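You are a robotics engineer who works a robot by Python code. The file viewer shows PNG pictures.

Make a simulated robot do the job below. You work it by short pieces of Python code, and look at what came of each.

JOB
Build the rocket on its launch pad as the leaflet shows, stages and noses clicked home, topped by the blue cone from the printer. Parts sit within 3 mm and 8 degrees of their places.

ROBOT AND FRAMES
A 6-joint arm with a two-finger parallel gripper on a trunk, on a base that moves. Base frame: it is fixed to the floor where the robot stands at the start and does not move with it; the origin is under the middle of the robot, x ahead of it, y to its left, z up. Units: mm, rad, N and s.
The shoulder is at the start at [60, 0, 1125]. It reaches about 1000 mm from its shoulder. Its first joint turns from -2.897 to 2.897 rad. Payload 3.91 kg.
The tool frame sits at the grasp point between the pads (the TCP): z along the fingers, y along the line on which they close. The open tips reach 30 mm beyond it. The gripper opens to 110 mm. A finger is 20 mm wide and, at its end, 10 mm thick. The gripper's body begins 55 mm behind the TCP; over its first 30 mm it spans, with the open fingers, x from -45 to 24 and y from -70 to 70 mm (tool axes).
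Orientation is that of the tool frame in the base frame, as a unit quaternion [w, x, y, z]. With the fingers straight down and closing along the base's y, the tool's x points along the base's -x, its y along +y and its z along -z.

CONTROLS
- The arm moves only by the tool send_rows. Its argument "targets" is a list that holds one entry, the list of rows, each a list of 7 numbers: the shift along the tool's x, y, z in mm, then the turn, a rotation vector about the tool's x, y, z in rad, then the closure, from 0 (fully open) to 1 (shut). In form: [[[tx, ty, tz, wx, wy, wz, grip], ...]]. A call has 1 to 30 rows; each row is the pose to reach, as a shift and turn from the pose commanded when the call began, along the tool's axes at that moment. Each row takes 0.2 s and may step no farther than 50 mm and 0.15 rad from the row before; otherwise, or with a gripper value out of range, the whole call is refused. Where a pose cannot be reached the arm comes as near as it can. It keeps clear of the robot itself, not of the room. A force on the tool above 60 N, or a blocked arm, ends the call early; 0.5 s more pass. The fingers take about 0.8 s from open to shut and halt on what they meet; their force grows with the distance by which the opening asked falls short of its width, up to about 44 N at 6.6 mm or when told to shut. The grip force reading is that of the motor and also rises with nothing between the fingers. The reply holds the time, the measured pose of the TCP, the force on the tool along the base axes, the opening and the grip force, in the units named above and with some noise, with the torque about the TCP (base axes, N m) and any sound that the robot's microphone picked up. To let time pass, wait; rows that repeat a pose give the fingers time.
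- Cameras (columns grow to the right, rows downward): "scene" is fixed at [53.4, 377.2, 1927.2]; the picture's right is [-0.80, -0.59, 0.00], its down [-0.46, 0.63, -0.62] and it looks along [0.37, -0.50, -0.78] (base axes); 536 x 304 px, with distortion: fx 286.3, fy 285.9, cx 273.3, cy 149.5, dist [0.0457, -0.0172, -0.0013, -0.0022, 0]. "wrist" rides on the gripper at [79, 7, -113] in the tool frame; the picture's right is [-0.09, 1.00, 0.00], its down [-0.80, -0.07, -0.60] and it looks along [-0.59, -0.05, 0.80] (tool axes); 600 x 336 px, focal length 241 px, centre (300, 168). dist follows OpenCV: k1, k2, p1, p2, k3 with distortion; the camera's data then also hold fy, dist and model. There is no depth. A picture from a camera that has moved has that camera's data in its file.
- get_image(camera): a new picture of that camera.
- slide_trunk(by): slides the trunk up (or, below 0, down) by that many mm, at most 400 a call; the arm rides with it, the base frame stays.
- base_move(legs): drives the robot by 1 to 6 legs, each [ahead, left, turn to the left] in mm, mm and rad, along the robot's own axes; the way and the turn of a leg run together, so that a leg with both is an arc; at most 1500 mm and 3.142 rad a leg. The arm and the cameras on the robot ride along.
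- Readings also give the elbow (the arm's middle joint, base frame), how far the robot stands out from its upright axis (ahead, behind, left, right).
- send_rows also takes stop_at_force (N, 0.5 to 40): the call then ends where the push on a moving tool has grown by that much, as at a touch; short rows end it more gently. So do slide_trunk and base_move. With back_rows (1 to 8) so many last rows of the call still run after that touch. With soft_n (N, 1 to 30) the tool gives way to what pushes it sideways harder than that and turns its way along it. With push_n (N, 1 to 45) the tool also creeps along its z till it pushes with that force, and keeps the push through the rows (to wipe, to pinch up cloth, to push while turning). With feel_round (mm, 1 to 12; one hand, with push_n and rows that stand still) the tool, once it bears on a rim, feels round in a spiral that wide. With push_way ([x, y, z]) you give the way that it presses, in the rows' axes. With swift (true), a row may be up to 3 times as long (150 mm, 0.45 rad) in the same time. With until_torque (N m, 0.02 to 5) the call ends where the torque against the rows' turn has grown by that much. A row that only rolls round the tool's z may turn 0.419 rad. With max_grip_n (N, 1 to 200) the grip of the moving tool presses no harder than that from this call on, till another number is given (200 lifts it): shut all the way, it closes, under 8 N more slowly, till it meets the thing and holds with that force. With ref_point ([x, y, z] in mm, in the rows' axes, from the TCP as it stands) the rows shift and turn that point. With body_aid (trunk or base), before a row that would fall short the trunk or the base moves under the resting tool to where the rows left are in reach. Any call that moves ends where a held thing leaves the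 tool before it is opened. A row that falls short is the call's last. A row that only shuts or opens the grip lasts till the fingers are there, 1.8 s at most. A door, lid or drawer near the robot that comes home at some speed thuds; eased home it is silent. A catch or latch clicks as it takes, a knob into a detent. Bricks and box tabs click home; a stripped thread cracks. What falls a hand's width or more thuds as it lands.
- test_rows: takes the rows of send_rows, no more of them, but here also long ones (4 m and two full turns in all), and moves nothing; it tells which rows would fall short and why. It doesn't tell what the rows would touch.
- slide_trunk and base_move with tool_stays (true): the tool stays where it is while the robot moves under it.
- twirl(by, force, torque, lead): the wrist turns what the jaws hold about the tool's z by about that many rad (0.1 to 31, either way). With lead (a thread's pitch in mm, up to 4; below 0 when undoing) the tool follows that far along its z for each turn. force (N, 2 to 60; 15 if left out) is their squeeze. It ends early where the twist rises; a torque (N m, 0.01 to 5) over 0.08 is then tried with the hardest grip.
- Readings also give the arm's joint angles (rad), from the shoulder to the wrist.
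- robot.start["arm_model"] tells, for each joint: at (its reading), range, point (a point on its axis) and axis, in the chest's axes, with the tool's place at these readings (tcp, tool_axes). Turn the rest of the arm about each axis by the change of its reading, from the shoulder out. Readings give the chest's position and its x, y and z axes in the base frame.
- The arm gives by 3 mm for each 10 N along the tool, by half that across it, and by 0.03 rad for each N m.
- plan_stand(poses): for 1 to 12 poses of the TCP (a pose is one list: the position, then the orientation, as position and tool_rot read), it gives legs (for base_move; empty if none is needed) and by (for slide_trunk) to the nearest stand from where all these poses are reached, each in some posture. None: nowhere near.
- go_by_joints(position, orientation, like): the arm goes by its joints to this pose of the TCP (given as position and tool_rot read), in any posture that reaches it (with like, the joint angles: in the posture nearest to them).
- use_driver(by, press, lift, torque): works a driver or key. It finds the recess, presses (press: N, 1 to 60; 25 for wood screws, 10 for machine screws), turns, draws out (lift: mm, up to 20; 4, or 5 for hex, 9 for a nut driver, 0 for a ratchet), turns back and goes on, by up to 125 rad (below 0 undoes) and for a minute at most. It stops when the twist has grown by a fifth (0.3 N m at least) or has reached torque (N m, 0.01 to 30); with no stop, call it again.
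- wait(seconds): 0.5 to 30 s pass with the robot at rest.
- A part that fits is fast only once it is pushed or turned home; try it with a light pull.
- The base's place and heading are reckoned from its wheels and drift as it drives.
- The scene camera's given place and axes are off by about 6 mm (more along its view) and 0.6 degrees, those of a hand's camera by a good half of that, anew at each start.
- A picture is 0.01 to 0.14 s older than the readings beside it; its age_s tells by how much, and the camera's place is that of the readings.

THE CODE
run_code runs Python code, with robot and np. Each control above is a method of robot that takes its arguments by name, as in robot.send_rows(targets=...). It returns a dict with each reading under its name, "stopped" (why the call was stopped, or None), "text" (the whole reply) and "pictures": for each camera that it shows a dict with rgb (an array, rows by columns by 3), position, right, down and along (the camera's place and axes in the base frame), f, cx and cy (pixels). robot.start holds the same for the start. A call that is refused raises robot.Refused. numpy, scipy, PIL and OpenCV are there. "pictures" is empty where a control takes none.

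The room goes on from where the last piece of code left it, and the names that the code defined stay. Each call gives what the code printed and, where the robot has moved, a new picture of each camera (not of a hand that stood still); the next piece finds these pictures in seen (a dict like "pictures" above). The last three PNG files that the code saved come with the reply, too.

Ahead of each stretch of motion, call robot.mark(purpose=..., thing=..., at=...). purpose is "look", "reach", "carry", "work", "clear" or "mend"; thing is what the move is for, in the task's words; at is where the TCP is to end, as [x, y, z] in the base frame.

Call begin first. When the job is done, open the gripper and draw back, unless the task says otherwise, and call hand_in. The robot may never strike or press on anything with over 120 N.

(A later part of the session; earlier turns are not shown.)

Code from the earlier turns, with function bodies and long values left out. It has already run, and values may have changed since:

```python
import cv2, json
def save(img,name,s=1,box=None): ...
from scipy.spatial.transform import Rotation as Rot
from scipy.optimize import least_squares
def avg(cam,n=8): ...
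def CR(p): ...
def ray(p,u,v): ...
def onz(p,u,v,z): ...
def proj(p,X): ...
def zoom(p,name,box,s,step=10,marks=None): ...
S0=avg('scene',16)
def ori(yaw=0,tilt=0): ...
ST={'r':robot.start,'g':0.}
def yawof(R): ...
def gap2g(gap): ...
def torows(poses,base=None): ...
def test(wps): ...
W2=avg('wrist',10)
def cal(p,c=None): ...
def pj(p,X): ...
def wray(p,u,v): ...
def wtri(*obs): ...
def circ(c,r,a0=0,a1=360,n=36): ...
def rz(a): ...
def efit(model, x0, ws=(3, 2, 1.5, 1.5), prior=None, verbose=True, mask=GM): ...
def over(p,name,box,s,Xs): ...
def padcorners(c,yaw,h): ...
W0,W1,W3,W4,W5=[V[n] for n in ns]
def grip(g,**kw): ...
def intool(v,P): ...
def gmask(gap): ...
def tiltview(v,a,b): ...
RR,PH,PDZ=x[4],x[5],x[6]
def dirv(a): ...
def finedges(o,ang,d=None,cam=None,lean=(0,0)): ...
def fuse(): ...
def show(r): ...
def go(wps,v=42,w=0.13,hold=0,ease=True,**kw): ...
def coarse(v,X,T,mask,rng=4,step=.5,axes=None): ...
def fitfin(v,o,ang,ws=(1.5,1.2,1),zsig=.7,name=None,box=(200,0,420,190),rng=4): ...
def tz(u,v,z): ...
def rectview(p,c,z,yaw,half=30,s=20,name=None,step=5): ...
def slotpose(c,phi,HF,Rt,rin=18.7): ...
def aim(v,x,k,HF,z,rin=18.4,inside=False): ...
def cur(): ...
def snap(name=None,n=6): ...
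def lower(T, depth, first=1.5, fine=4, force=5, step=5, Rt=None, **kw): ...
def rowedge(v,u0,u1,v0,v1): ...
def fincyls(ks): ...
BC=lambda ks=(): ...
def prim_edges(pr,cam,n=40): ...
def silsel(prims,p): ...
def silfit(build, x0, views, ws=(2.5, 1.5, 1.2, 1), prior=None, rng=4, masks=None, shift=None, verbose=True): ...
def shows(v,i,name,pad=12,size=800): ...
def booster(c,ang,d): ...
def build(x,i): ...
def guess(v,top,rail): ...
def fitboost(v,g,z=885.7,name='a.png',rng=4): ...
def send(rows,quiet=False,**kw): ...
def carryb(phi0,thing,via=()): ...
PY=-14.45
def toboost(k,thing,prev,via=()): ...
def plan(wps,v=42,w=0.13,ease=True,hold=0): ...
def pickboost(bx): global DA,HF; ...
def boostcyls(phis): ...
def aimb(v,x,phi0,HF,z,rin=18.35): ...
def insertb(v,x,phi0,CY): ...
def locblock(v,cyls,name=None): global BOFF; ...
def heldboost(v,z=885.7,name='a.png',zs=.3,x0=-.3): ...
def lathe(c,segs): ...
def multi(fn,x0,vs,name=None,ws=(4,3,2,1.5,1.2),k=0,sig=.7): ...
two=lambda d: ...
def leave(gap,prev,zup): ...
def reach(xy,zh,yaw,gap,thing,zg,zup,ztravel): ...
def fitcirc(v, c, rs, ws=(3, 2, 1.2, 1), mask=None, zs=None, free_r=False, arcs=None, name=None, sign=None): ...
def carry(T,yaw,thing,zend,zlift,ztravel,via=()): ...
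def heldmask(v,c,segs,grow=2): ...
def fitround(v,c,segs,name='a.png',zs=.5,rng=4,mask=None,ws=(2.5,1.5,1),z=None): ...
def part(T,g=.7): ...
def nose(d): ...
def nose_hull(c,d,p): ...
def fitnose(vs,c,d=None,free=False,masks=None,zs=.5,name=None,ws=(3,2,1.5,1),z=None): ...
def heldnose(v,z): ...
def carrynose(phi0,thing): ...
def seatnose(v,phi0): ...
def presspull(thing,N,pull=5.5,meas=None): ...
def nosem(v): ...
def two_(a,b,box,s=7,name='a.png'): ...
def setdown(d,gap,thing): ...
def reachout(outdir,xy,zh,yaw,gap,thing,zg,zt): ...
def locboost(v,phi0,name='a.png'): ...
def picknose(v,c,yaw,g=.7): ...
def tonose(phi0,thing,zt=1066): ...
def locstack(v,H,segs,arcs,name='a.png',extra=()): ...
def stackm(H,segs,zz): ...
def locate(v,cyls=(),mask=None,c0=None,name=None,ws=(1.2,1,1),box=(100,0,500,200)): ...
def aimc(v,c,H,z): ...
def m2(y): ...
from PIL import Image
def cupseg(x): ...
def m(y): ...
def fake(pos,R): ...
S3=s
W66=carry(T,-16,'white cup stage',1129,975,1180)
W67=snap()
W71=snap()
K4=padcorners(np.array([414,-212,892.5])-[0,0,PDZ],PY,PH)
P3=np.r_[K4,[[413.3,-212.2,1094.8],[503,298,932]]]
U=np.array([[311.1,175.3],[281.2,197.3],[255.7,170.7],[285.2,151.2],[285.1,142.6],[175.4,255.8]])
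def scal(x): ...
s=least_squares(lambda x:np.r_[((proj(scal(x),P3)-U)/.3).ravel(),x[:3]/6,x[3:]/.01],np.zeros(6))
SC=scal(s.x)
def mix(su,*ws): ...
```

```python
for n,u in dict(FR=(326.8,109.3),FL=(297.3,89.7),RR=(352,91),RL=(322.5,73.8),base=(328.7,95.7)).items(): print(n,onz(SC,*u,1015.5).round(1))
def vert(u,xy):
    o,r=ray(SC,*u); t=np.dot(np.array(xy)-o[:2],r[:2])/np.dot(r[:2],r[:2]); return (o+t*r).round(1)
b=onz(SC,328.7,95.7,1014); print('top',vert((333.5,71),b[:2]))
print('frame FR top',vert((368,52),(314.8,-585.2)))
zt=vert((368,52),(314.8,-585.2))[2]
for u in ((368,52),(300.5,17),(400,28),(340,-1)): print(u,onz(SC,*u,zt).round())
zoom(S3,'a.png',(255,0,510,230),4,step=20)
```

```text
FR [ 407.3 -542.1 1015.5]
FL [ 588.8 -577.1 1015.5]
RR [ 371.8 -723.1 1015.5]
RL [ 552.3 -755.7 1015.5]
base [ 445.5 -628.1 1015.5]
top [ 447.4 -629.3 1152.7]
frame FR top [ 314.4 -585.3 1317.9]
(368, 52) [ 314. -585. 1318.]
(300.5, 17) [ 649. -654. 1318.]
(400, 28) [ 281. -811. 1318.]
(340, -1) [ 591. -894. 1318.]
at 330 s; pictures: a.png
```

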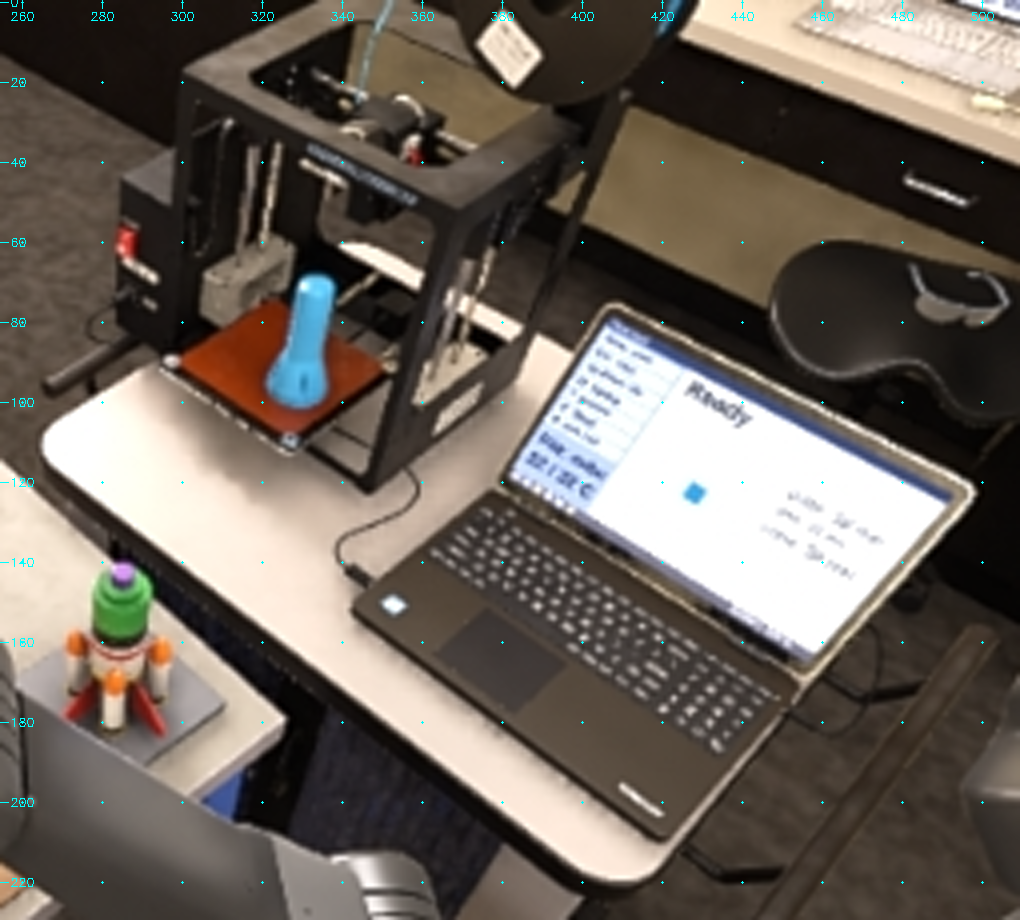

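```python
TI=40; YP=-101
def tcpfor(G,yaw,t=TI,zz=18): return np.array(G,float)-ori(yaw,t).apply([0,0,zz])
print(ori(YP,TI).apply([0,0,1]),ori(YP,TI).apply([1,0,0]))
G0=np.array([445.5,-628,1087]); d=np.r_[dirv(YP)[:2],0]
pre=tcpfor(G0-100*d+[0,0,75],YP); print(pre)
p0,Rc=cur()
test([(p0+[0,0,35],Rc),((p0+pre)/2+[0,0,30],ori(-58,20)),(pre,ori(YP,TI)),(tcpfor(G0,YP),ori(YP,TI)),(tcpfor(G0-90*d+[0,0,30],YP),ori(YP,TI)),(tcpfor(G0-200*d+[0,0,130],-90),ori(-90,TI)),(tcpfor([413.5,-212,1215],-64),ori(-64,TI)),(tcpfor([413.5,-212,1178],-64),ori(-64,TI))])
print(ST['r'].keys()); print(ST['r']['text'])
print(robot.start['arm_model'])
```

```text
[-0.12 -0.63 -0.77] [ 0.15  0.75 -0.64]
[ 466.79 -518.48 1175.79]
every row is in reach
dict_keys(['stopped', 'text', 't', 'position', 'tool_rot', 'force', 'torque', 'finger_gap', 'grasp_force', 'joint angles', 'elbow', "joints allow a turn about the tool's z of", 'trunk travel left (down, up)', 'robot x, y, heading', 'stands out', 'chest position', 'chest axes', 'stopped in row 5', 'pictures'])
t: 330.4
position: [414.8, -212.6, 1131.0]
tool_rot: [-0.001, 0.139, 0.99, 0.0]
force: [-0.3, 0.0, 1.2]
torque: [-0.13, 0.0, -0.01]
finger_gap: 78.9
grasp_force: 44.4
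joint angles: [0.382, 0.372, 0.0, 1.669, 0.0, 1.103, -0.103]
elbow: [162.5, -41.0, 1541.1]
joints allow a turn about the tool's z of: [2.967, -2.793]
trunk travel left (down, up): [-540.0, 0.0]
robot x, y, heading: [1.1, -0.7, -0.001]
stands out: [492.0, 280.0, 280.0, 280.0]
chest position: [0.9, -1.6, 1124.8]
chest axes: [[1.0, 0.0, -0.0005], [0.0, 1.0, 0.0005], [0.0005, -0.0005, 1.0]]
stopped in row 5: the force on the tool changed by as much as was asked; the commanded pose now lies on the row's line, as far along as the tool got
{'at': [-1.35158, 0.07924, 0.0, 1.73102, 0.00192, 1.32942, 1.35001], 'range': [[-2.86234, 2.86234], [-1.46608, 2.05949], [0.0, 0.0], [0.03491, 2.6529], [-2.86234, 2.86234], [-2.00713, 2.00713], [-3.00197, 3.00197]], 'point': [[60.3, -0.6, -179.9], [60.3, -0.7, 0.1], [62.6, 9.2, 128.7], [57.0, -16.4, 432.7], [78.7, 81.3, 356.9], [194.0, 299.2, 298.8], [193.9, 299.5, 228.8]], 'axis': [[-0.0003, 0.0006, -1.0], [-0.9761, 0.2175, 0.0004], [0.0, 0.0, 0.0], [-0.9761, 0.2175, 0.0004], [0.2112, 0.9484, -0.2365], [-0.976, 0.2179, 0.0023], [-0.0016, 0.0031, -1.0]], 'slides': [False, False, False, False, False, False, False], 'tcp': [193.6, 299.9, 93.8], 'tool_axes': [[-1.0, -0.0011, 0.0016], [-0.0011, 1.0, 0.0031], [-0.0016, 0.0031, -1.0]]}
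at 330 s; pictures: scene, wrist
```

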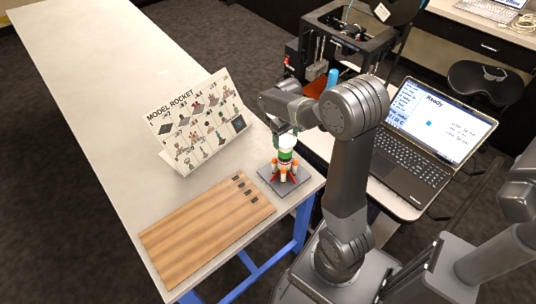

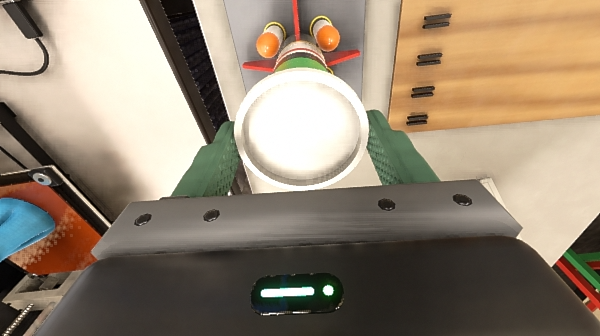

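```python
leave(94,'white cup stage',1170)
p0,Rc=cur()
robot.mark(purpose='reach',thing='blue cone',at=tcpfor(G0,YP).tolist())
r=go([(p0+[0,0,26],),(p0+[2,-12,45],ori(-20,2)),((p0+pre)/2+[0,0,38],ori(-62,22),gap2g(72)),(pre,ori(YP,TI))],v=40,w=.14)
W72=snap(); save(W72,'a.png') if False else None
zoom(W72,'a.png',(200,0,400,200),5)
S4=avg('scene',6); zoom(S4,'b.png',(250,0,410,190),5)
```

```text
t 331.1 p [414.6, -212.8, 1130.2] yaw -16.0 z [-0.003, 0.001, -1.0] F [0.6, -0.3, 0.3] T [-0.01, -0.02, 0.01] gap 94.0 0.1 stop None ['mean force: [-0.45, -0.05, 0.57]']
t 334.4 p [464.0, -518.3, 1176.0] yaw -101.1 z [-0.123, -0.628, -0.768] F [0.3, -0.3, -0.5] T [0.04, -0.01, -0.01] gap 71.9 0.0 stop None []
at 334 s; pictures: scene, wrist, a.png, b.png
```

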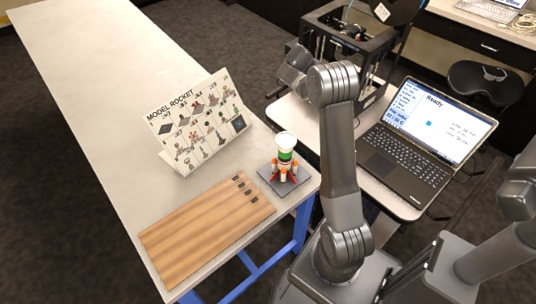

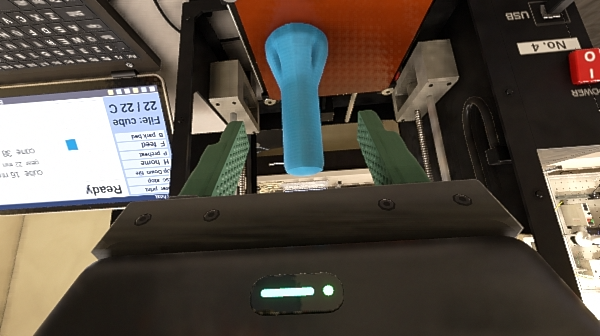

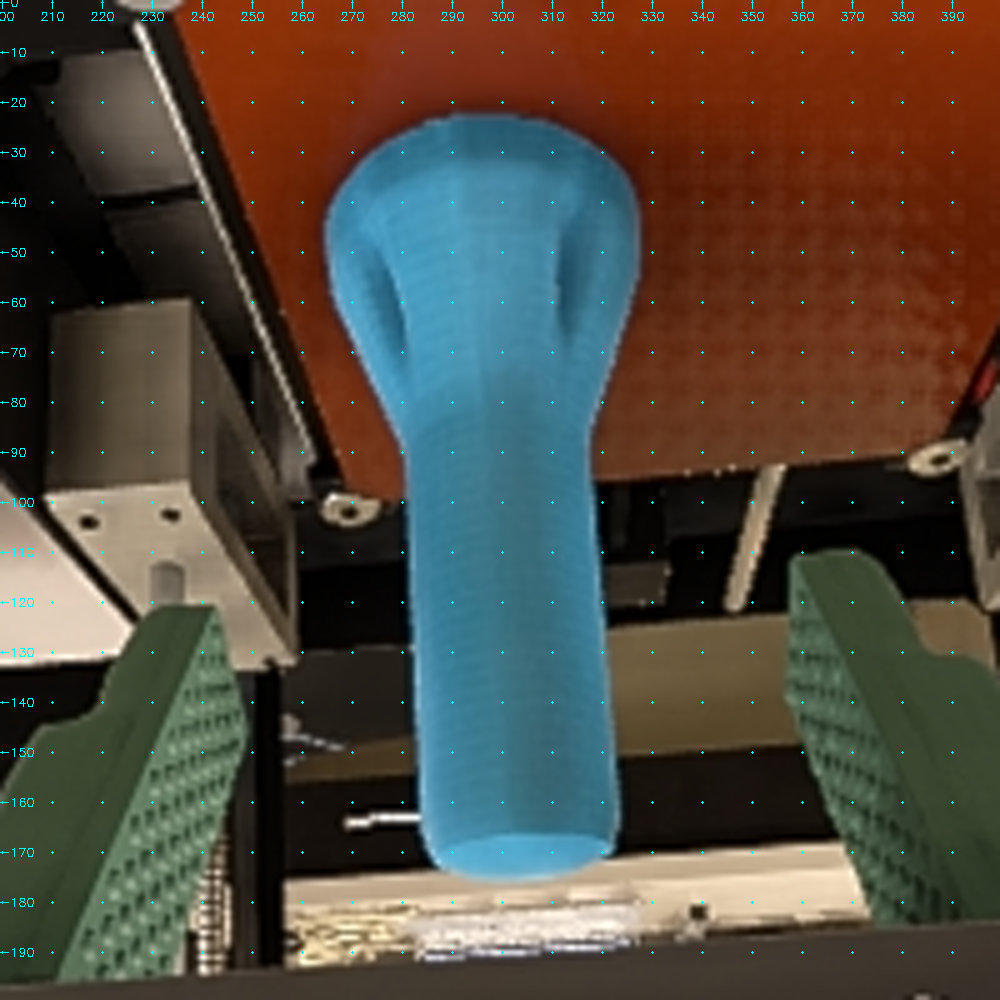

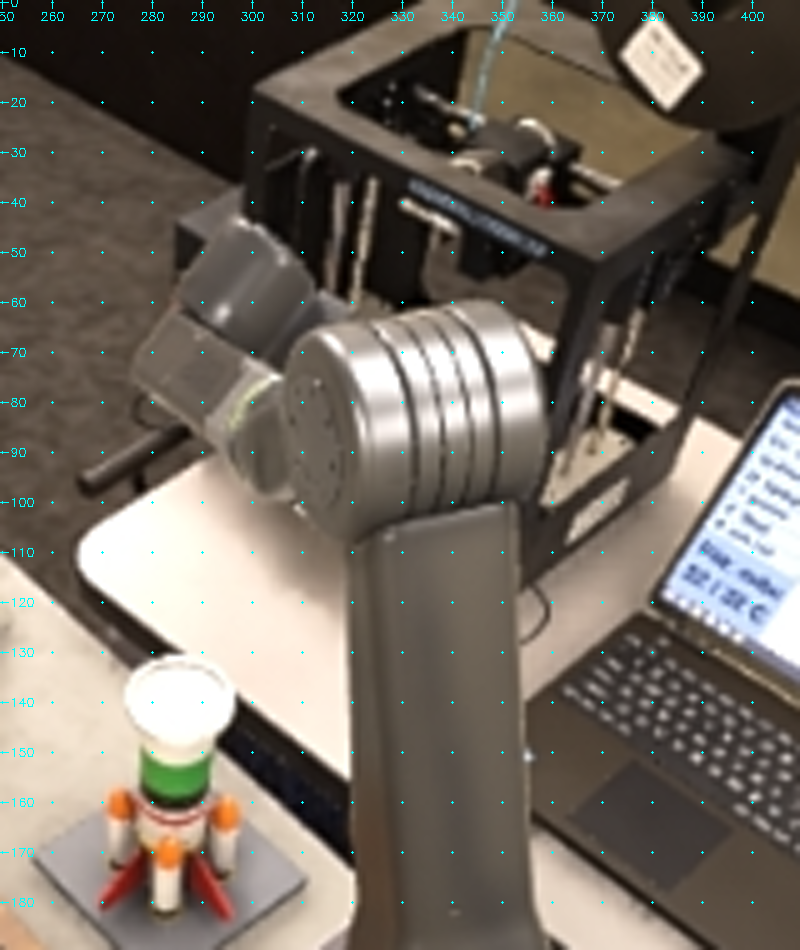

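```python
print(wtri((W66,62.5,163.7),(W71,42,179.3)))
print('RL washer',wtri((W66,48.5,259),(W72,387.5,91.3)),mix((322.5,73.8),(W72,387.5,91.3)))
print('RR washer',mix((352,91),(W72,269.2,102)))
def coneseg(x): return [(x[0],0,x[0],x[1]),(x[0],x[1],x[2],x[3]),(x[2],x[3],x[4],x[5])]
vs=[W72,W66,W67,W71]
x0=[445.5,-628,1014,35,12,20,55,19,138]
n=len(x0)
ms=[gmask(v['gap']) for v in vs]
x=silfit(lambda x,i:lathe(x[:3]+x[n+3*i:n+3*i+3],coneseg(x[3:n])),np.r_[x0,np.zeros(12)],vs,ws=(6,5,4,3,2,1.5,1.2),prior=lambda x:x[n:]/.8*.3,rng=0)
CX=x.copy()
shows(W72,0,'a.png',size=900); shows(W66,1,'b.png',size=700)
zoom(np.ascontiguousarray(W72['rgb'][::-1,::-1]),'c.png',(420,110,600,280),6,step=0)
```

```text
(array([ 406.69, -536.96, 1019.32]), [0.25, 0.25])
RL washer (array([ 549.24, -747.04, 1022.92]), [1.56, 1.56]) (array([ 547.7, -744.3, 1025.4]), [0.81, 0.81])
RR washer (array([ 370. , -716.6, 1022.2]), [1.1, 1.1])
n 246 med 0.112 x [443.59, -619.33, 1019.8, 35.15, 8.48, 19.72, 51.25, 19.89, 133.73, -2.27, -1.26, 0.36, 0.68, 0.14, -0.48, -0.07, 0.21, -0.08, 0.34, 0.37, 0.17] sd [0.57, 2.17, 1.2, 0.19, 0.28, 0.12, 0.37, 0.12, 0.77, 0.83, 0.99, 0.33, 0.32, 0.38, 0.34, 0.31, 0.39, 0.3, 0.32, 0.45, 0.32]
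at 334 s; pictures: a.png, b.png, c.png
```

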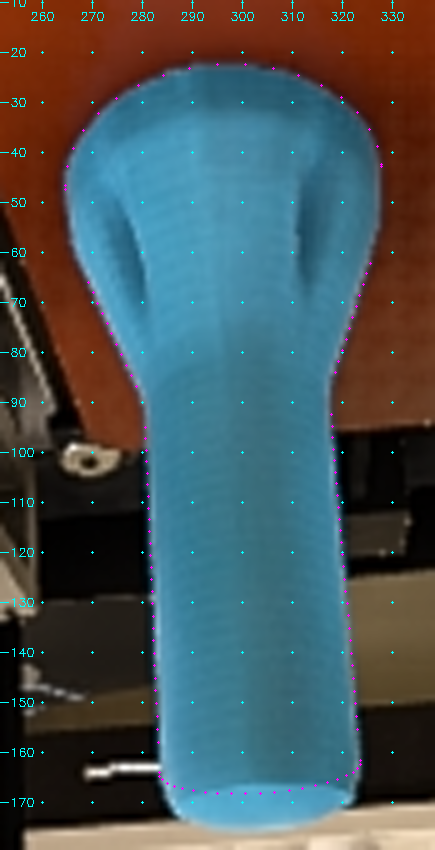

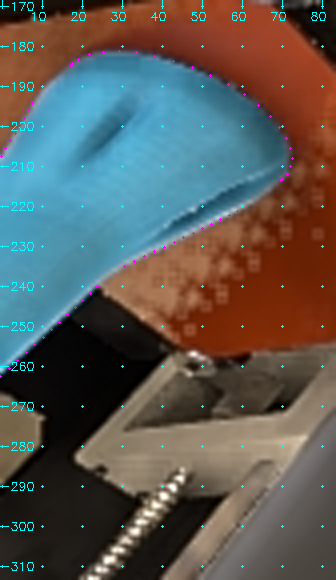

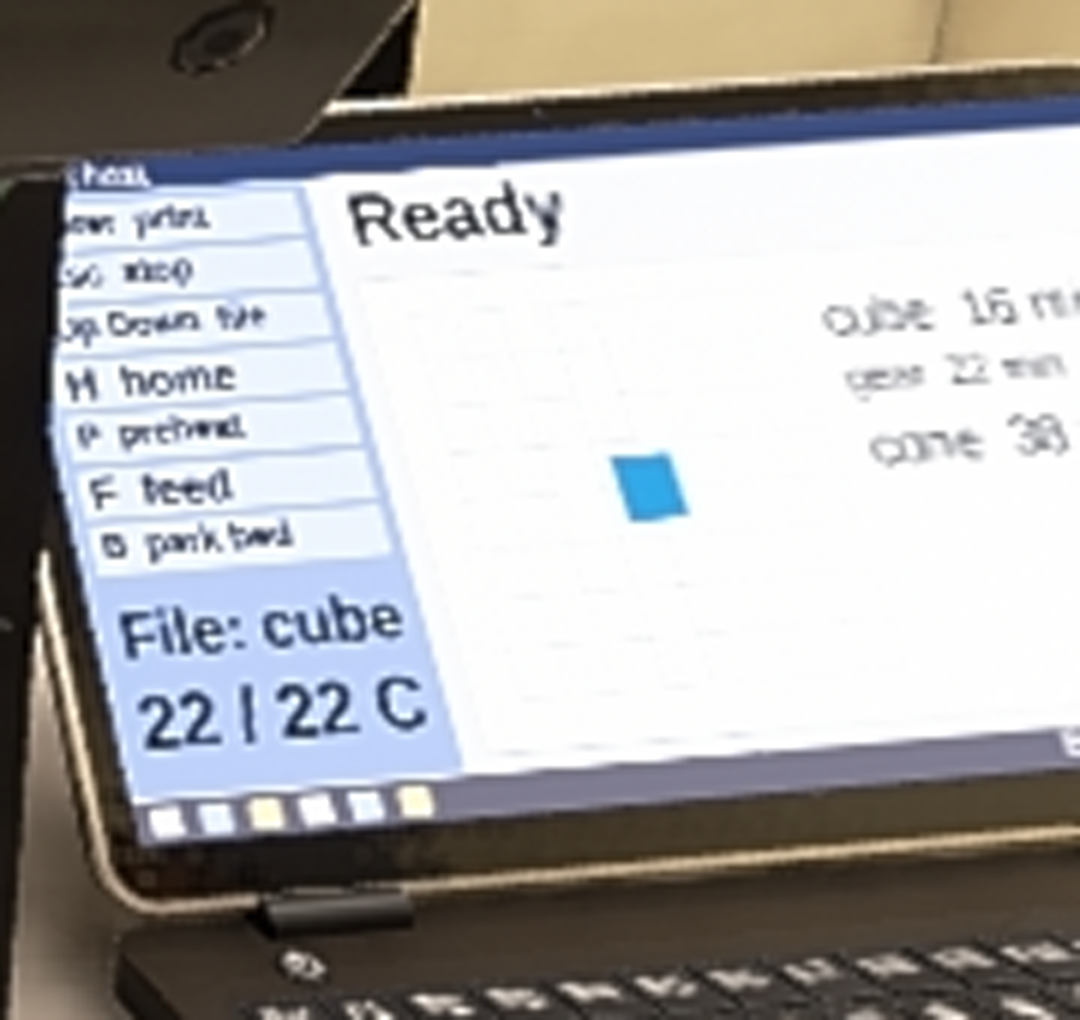

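```python
def coneseg(x): return [(x[0],0,x[0],x[1]),(x[0],x[1],x[2],x[3]),(x[2],x[3],x[2],x[4]-3),(x[2],x[4]-3,x[2]-2.5,x[4])]
x0=np.r_[CX[:7],141]; n=8
x=silfit(lambda x,i:lathe(x[:3]+x[n+3*i:n+3*i+3],coneseg(x[3:n])),np.r_[x0,CX[9:]],vs,ws=(2,1.5,1.2),prior=lambda x:x[n:]/.8*.3,rng=0)
CX2=x.copy(); CS=coneseg(x[3:8]); cc=x[:3]+x[8:11]; print(cc)
shows(W72,0,'a.png',size=900)
def oncone(v,u,w,c,extra=0):
    o,r=wray(cal(v),u,w)
    for t in np.arange(50,700,.1):
        P=o+t*r-c; rr=np.interp(P[2],[0,x[4],x[6],x[7]],[x[3],x[3],x[5],x[5]])+extra
        if np.hypot(P[0],P[1])<rr: return round(float(np.degrees(np.arctan2(P[1],P[0]))),1),round(P[2],1)
for u in ((277,57),(274,48),(280,68),(313,55),(314,45),(312.5,66)): print(u,oncone(W72,*u,cc))
for u in ((27,201),(21,207),(33,194),(52,219)): print(u,oncone(W66,*u,x[:3]+x[11:14]))
im=W72['rgb'].astype(float)[15:100,255:340,1:].mean(2); im=np.clip((im-80)/(200-80)*255,0,255).astype(np.uint8)
zoom(np.dstack([im]*3),'b.png',(0,0,85,85),11,step=0)
```

```text
n 257 med 0.113 x [443.52, -619.08, 1019.94, 35.11, 8.54, 19.76, 51.04, 141.24, -2.13, -1.3, 0.38, 0.68, 0.11, -0.48, -0.08, 0.24, -0.08, 0.34, 0.38, 0.15] sd [0.58, 2.21, 1.22, 0.19, 0.29, 0.11, 0.35, 0.81, 0.84, 1.01, 0.34, 0.32, 0.38, 0.34, 0.31, 0.39, 0.31, 0.32, 0.45, 0.32]
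[ 441.38 -620.37 1020.32]
(277, 57) (121.4, np.float64(26.1))
(274, 48) (121.8, np.float64(17.0))
(280, 68) (122.5, np.float64(36.8))
(313, 55) (41.5, np.float64(28.4))
(314, 45) (42.3, np.float64(19.3))
(312.5, 66) (38.6, np.float64(38.2))
(27, 201) (127.8, np.float64(26.9))
(21, 207) (128.3, np.float64(35.3))
(33, 194) (128.8, np.float64(17.1))
(52, 219) (48.1, np.float64(27.2))
at 334 s; pictures: a.png, b.png
```

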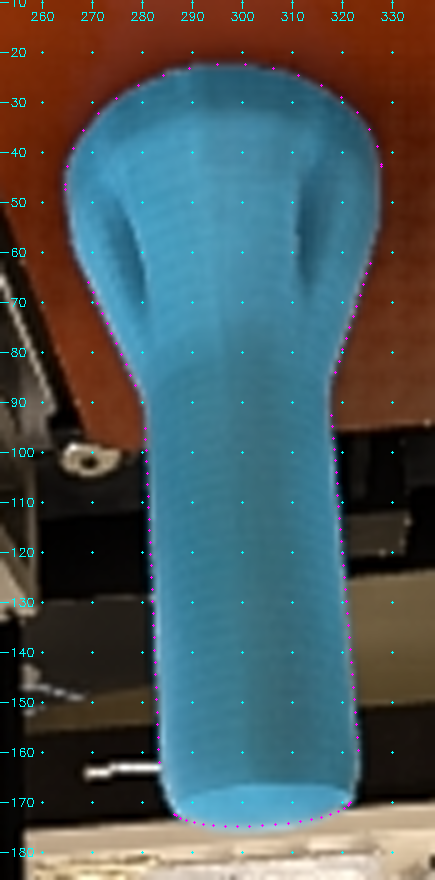

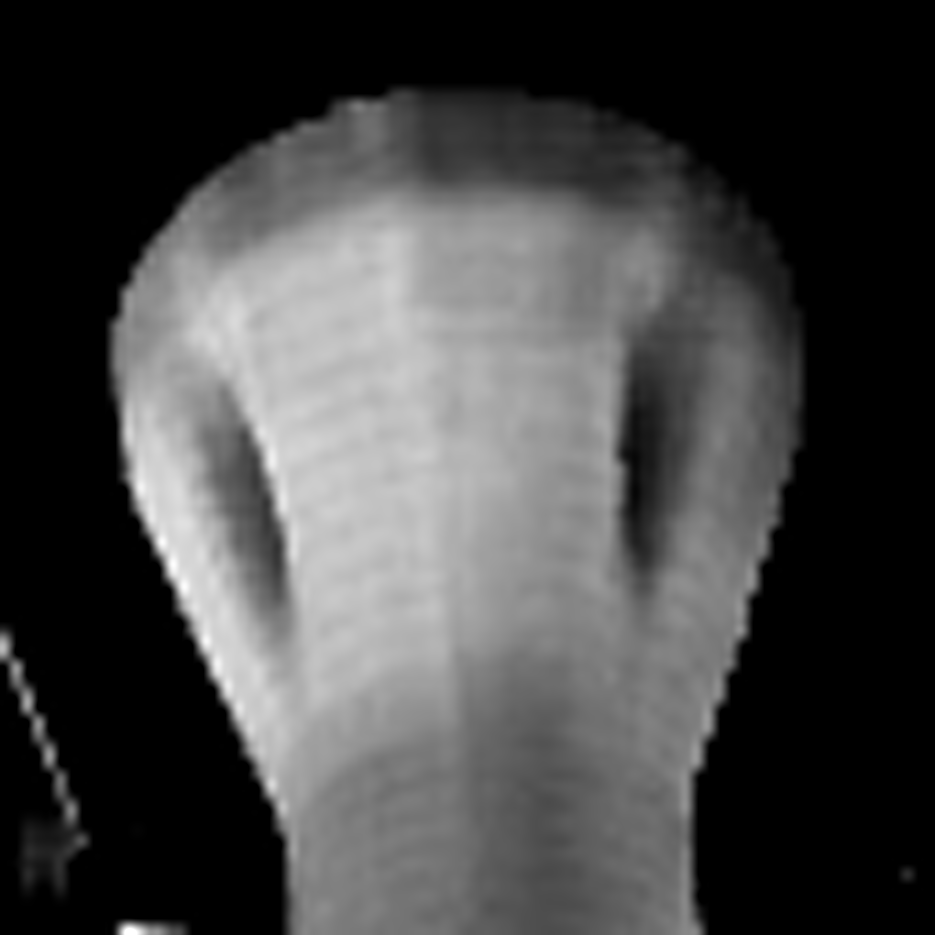

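```python
Rg=ori(YP,TI); GZ=74; G0=cc+[0,0,GZ]; Tg=tcpfor(G0,YP,zz=19); print(Tg)
robot.mark(purpose='reach',thing='blue cone',at=Tg.tolist())
ax=Rg.apply([0,0,1])
r=go([(Tg-60*ax-6*d,Rg),(Tg-20*ax,Rg)],v=30)
W73=snap()
c=silfit(lambda x,i:lathe(x[:3],CS),cc,[W73],ws=(4,3,2,1.5,1.2),rng=0); print(intool(W73,c),intool(W73,c+[0,0,GZ]),intool(W73,c+[0,0,141]))
shows(W73,0,'a.png',size=900)
```

```text
[ 443.71 -608.39 1108.88]
t 335.8 p [447.8, -595.7, 1123.8] yaw -101.1 z [-0.122, -0.629, -0.768] F [0.2, -0.4, -0.5] T [0.0, 0.02, 0.03] gap 71.9 0.1 stop None []
n 84 med 0.136 x [441.34, -621.09, 1019.43] sd [0.03, 0.11, 0.1]
[46.74 -1.49 96.91] [-0.65 -1.48 40.08] [-43.56  -1.46 -11.38]
at 336 s; pictures: scene, wrist, a.png
```

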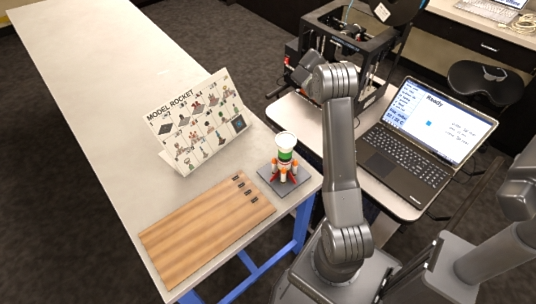

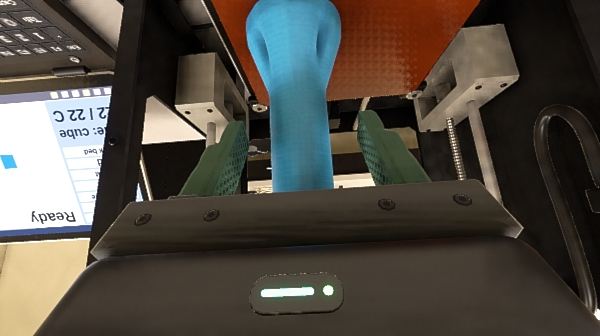

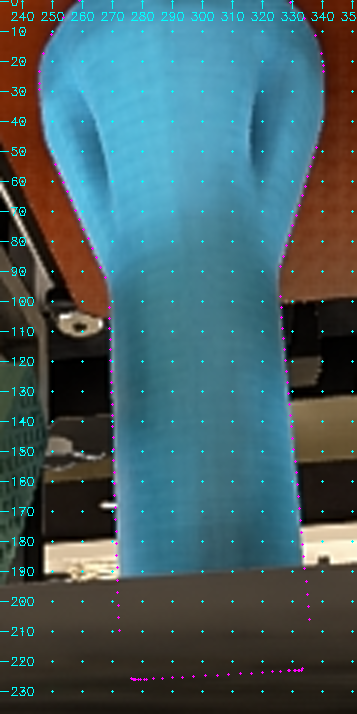

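```python
p0,Rc=cur(); Tg=p0+Rc.apply([-.5,-1.1,20.6])
r=go([(Tg,)],v=8,stop_at_force=6)
W74=snap()
c=silfit(lambda x,i:lathe(x[:3],CS),c,[W74],ws=(3,2,1.5,1.2),rng=0); e=intool(W74,c+[0,0,GZ]); print(e)
if r['stopped'] is None and abs(e[1])<2:
    r=grip(1); W75=snap()
    c=silfit(lambda x,i:lathe(x[:3],CS),c,[W75],ws=(3,2,1.5,1.2),rng=0); print(intool(W75,c+[0,0,GZ]))
```

```text
t 337.9 p [444.0, -607.9, 1108.9] yaw -101.1 z [-0.122, -0.629, -0.767] F [0.5, 0.6, -0.4] T [0.02, 0.0, -0.02] gap 71.9 0.0 stop None []
n 72 med 0.139 x [441.92, -620.22, 1019.16] sd [0.03, 0.1, 0.09]
[ 0.53  0.3  20.06]
t 338.9 p [442.3, -608.2, 1109.6] yaw -101.1 z [-0.118, -0.633, -0.765] F [-0.9, 0.0, 1.8] T [0.03, -0.01, -0.02] gap 37.7 43.9 stop None ['mean force: [0.33, -0.35, 0.42]']
n 39 med 0.127 x [440.14, -621.48, 1020.07] sd [0.04, 0.13, 0.09]
[-0.29  0.28 20.52]
at 339 s; pictures: scene, wrist
```

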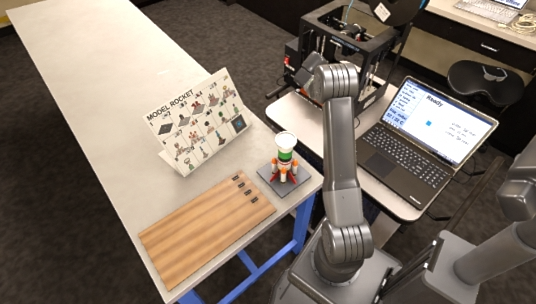

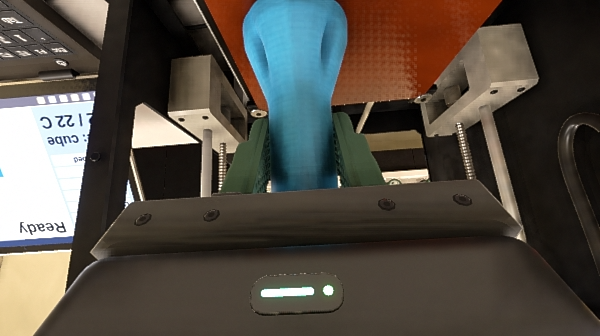

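```python
p0,Rc=cur(); Rgr=Rc
robot.mark(purpose='carry',thing='blue cone',at=tcpfor([413.5,-212,1108+GZ],-62.5,zz=20).tolist())
r=send(torows([(p0+[0,0,z],Rc,1) for z in (2,4,7,10,14)]),stop_at_force=12)
W76=snap(); two_(W75,W76,(200,0,400,200),4,'a.png')
```

```text
t 340.4 p [442.9, -608.7, 1122.0] yaw -101.2 z [-0.119, -0.632, -0.766] F [0.5, 0.6, -0.7] T [-0.02, 0.01, 0.02] gap 37.7 44.2 stop None []
at 340 s; pictures: scene, wrist, a.png
```

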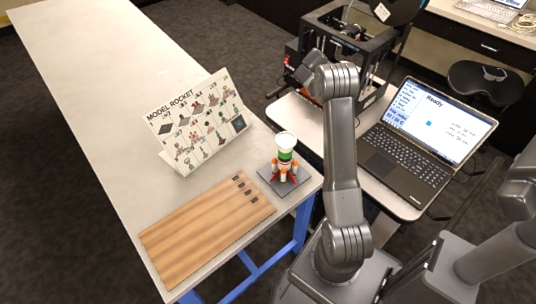

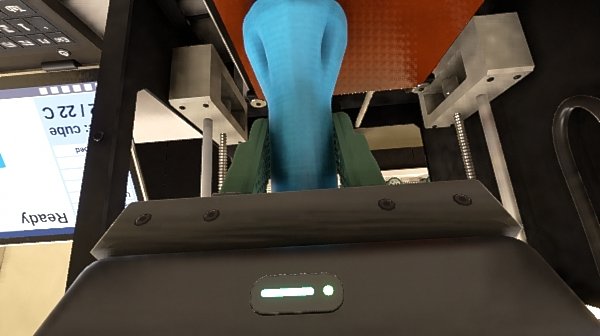

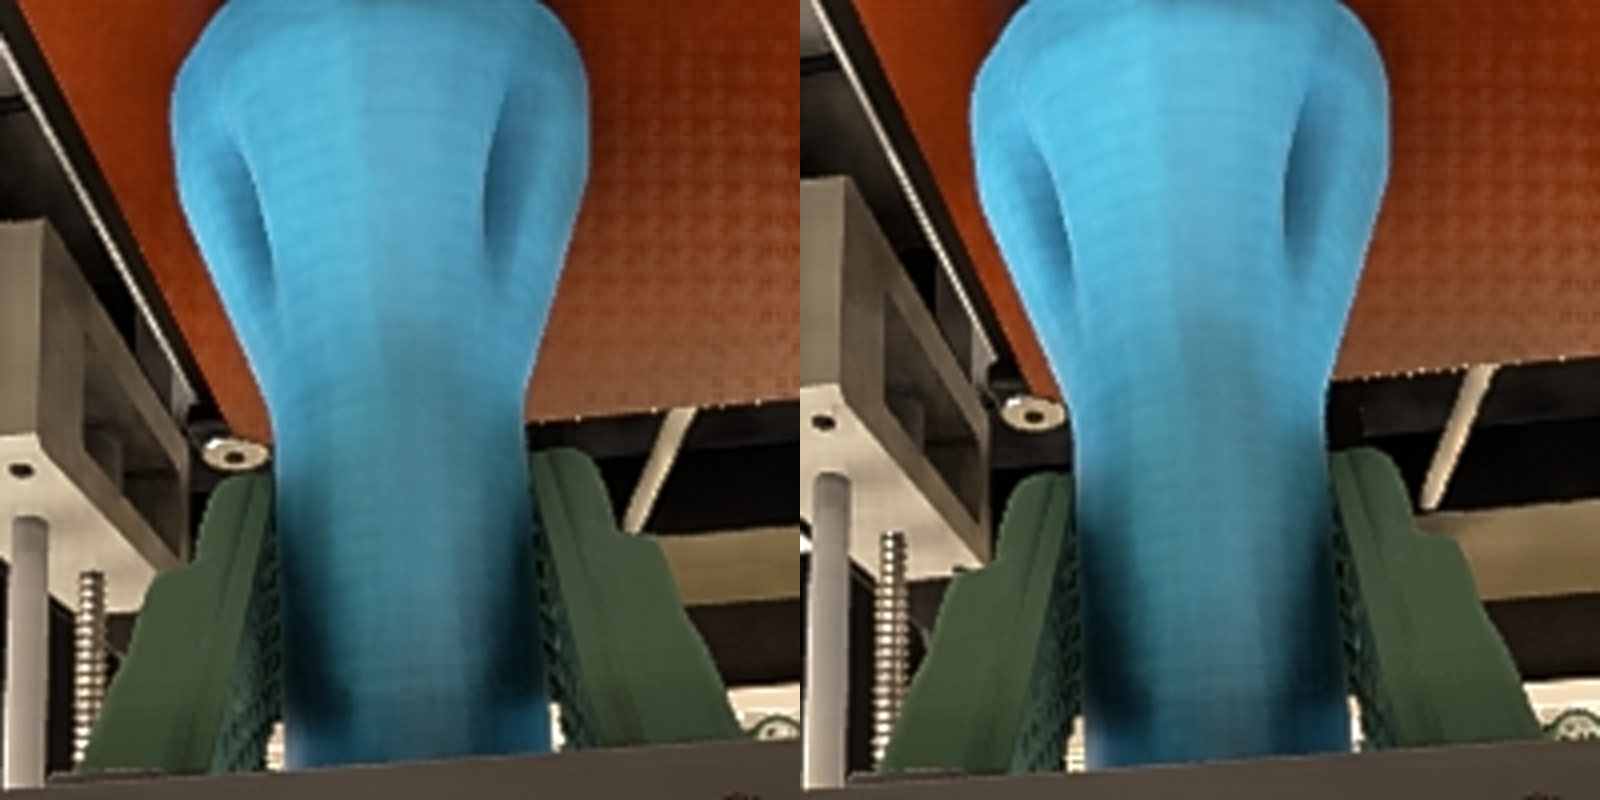

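```python
c=silfit(lambda x,i:lathe(x[:3],CS),c+[2.5,0,12.5],[W76],ws=(3,2,1.5,1.2),rng=0); HB=intool(W76,c); print(HB)
im=Image.new('RGB',(1200,672))
for i,n in enumerate(['W1','W2','W3','W4']): im.paste(Image.fromarray(np.ascontiguousarray(globals()[n]['rgb'][::-1,::-1]).astype(np.uint8)),((i%2)*600,(i//2)*336))
im.save('a.png')
import glob,os; print(sorted(glob.glob('*.png')))
```

```text
n 37 med 0.114 x [440.62, -621.81, 1032.45] sd [0.04, 0.12, 0.08]
[47.34 -0.08 77.15]
['a.png', 'b.png', 'c.png']
at 340 s; pictures: a.png
```

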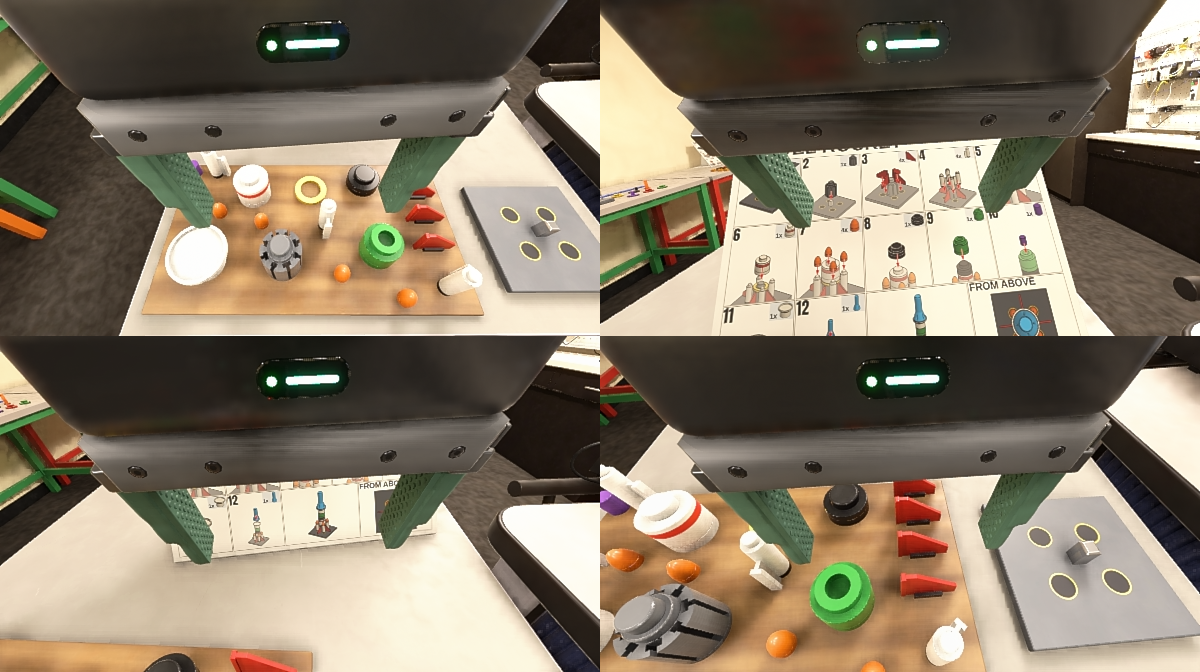

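```python
zoom(np.ascontiguousarray(W2['rgb'][::-1,::-1]),'a.png',(380,280,470,336),12,step=0)
zoom(np.ascontiguousarray(W3['rgb'][::-1,::-1]),'b.png',(220,145,360,220),8,step=0)
```

```text
at 340 s; pictures: a.png, b.png
```

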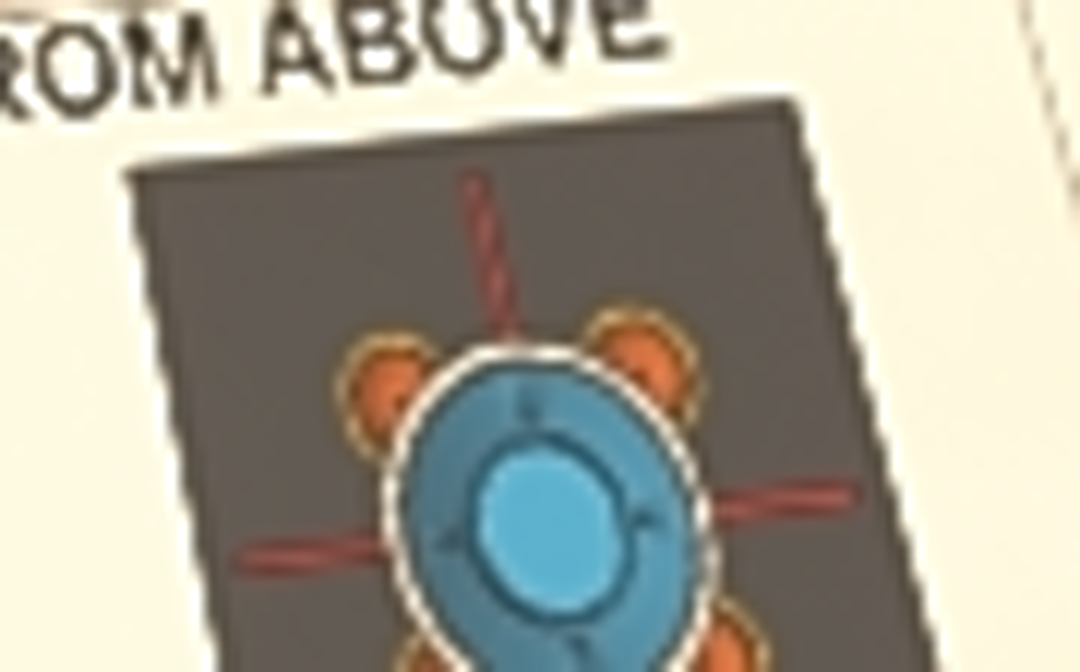

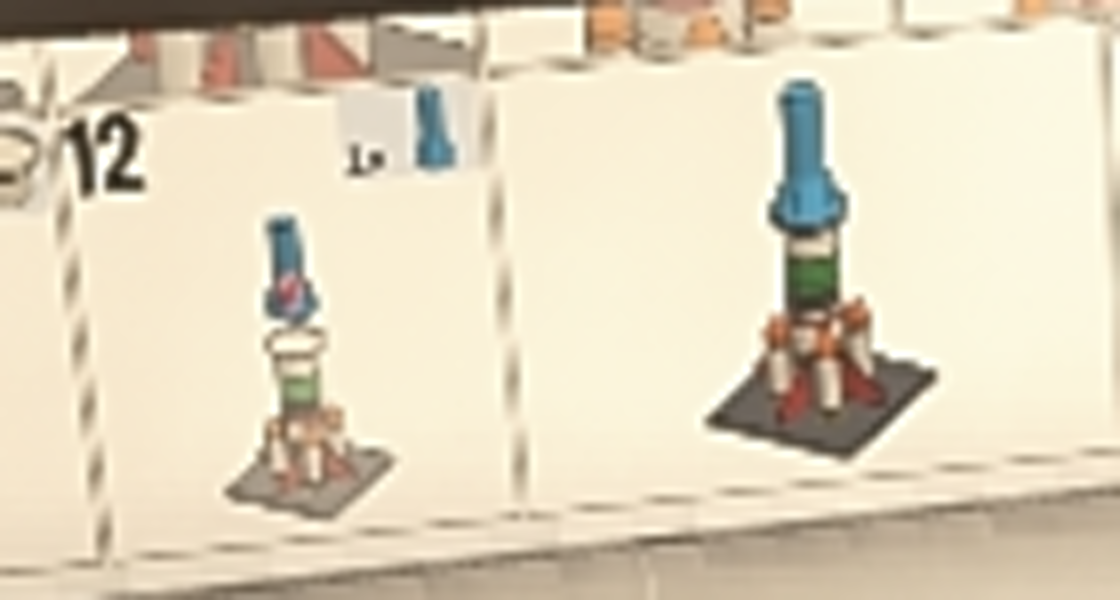

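```python
g=W76['rgb'].astype(float)[:,:,1:].mean(2)
res=[]
for hz in (22,26,30,34):
    rr=np.interp(hz,[0,CS[0][3],CS[1][3]],[CS[0][0],CS[0][0],CS[1][2]]); A=np.arange(20,140,.25)
    P=c+np.c_[rr*np.cos(np.radians(A)),rr*np.sin(np.radians(A)),0*A+hz]; uv=pj(cal(W76),P)
    from scipy.ndimage import map_coordinates,gaussian_filter1d
    pr=map_coordinates(g,[uv[:,1],uv[:,0]],order=1); dp=gaussian_filter1d(pr,3,order=1)
    a1=A[(A<70)][np.argmax(dp[A<70])]; a2=A[A>95][np.argmin(dp[A>95])]; res.append((a1+a2)/2); print(hz,a1,a2,(a1+a2)/2)
mid=np.mean(res); YC=yawof(W76['R']) if False else -101.2; turn=(75.5-(mid-45)); YD=YC+turn; print(mid,turn,YD)
assert -70<YD<-55
Rd=rz(turn); Rd=Rot.from_matrix(Rd)*Rgr
def tb(b,R): return np.array(b,float)-R.apply(HB)
b0=c.copy(); DISH=np.array([413.8,-212.5,1114.5]); Rm=Rot.from_euler('z',turn*.45,degrees=True)*Rgr
u=(DISH-b0)*[1,1,0]; u/=np.linalg.norm(u)
robot.mark(purpose='carry',thing='blue cone',at=tb(DISH-[0,0,6],Rd).tolist())
r=go([(tb(b0-35*d+[0,0,12],Rgr),Rgr),(tb(b0-100*d+[0,0,30],Rgr),Rgr),(tb(b0-215*d+[-35,0,100],Rm),Rm),(tb(DISH-70*u+[0,0,30],Rd),Rd),(tb(DISH-10*u+[0,0,26],Rd),Rd),(tb(DISH+[0,0,12],Rd),Rd)],v=38,w=.12)
W77=snap(); zoom(W77,'a.png',(210,0,390,130),6)
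```

```text
22 44.75 117.25 81.0
26 46.25 116.75 81.5
30 46.25 116.75 81.5
34 45.0 117.5 81.25
81.3125 39.1875 -62.0125
t 344.2 p [411.5, -200.4, 1216.3] yaw -61.9 z [0.298, -0.571, -0.765] F [0.4, -0.8, -1.6] T [-0.03, 0.04, -0.02] gap 37.7 44.1 stop None []
at 344 s; pictures: scene, wrist, a.png
```

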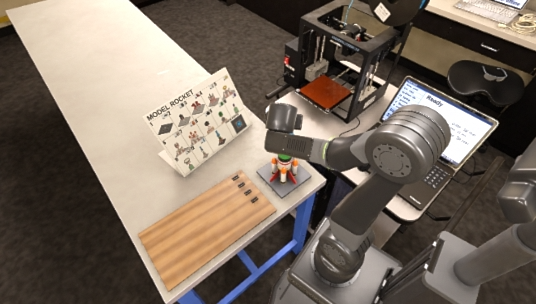

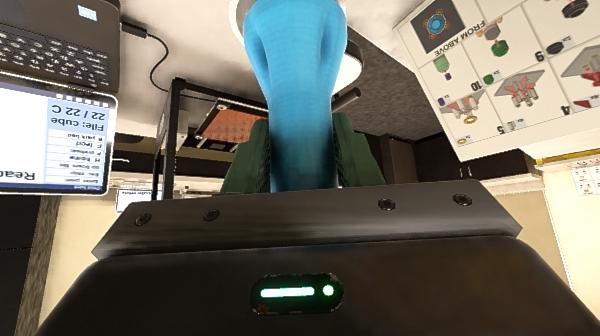

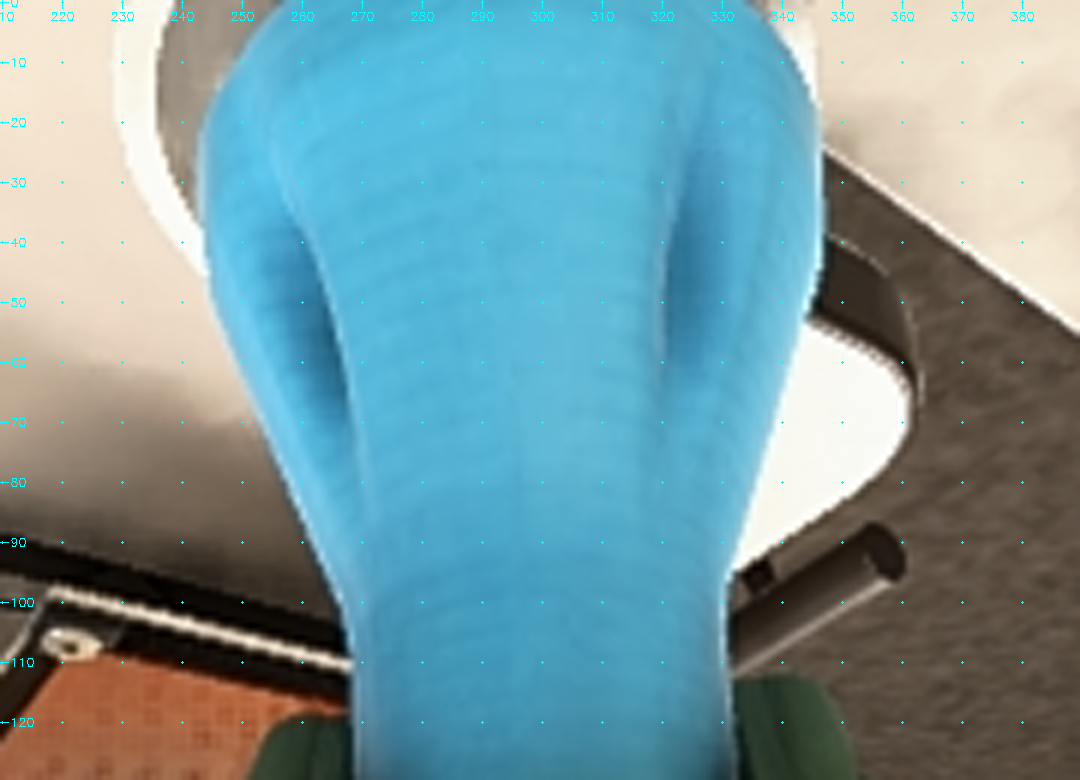

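```python
def bluemask(v,k=3):
    im=v['rgb'].astype(int); M=((im[:,:,2]-im[:,:,0])>35).astype(np.uint8); M[:, :200]=0; M[:,400:]=0
    M=cv2.dilate(M,np.ones((k,k),np.uint8)); M|=gmask(v['gap']).astype(np.uint8); return M
def dishfit(v,c0,name='a.png',zs=1.0,ws=(3,2,1.5,1.2,1)):
    p=cal(v); M=bluemask(v); a=yawof(v['R']) if False else YD
    def m(y): return [(p,*circ(y[:3],40.1,a-115,a+115,140)),(p,*circ(y[:3],35.8,a-115,a+115,140))]
    y=efit(m,c0,ws=ws,mask=M,prior=lambda y:np.array([(y[2]-c0[2])/zs*.3]))
    if name: over(p,name,(215,0,375,75),7,[q[1] for q in m(y)])
    return y
b=W77['tcp']+W77['R'].apply(HB); print('cone base',b,'cmd',tb(DISH+[0,0,12],Rd),W77['tcp'])
over(cal(W77),'b.png',(215,0,375,75),7,[circ(DISH,40.1,n=120)[0],circ(DISH,35.8,n=120)[0]])
y=dishfit(W77,DISH); print(y-b)
```

```text
cone base [ 417.44 -212.51 1126.76] cmd [ 407.47 -200.83 1216.04] [ 411.53 -200.41 1216.27]
n 60 med 0.123 x [414.249, -215.901, 1115.269] sd [0.043, 0.105, 0.106]
[ -3.19  -3.4  -11.49]
at 344 s; pictures: b.png, a.png
```

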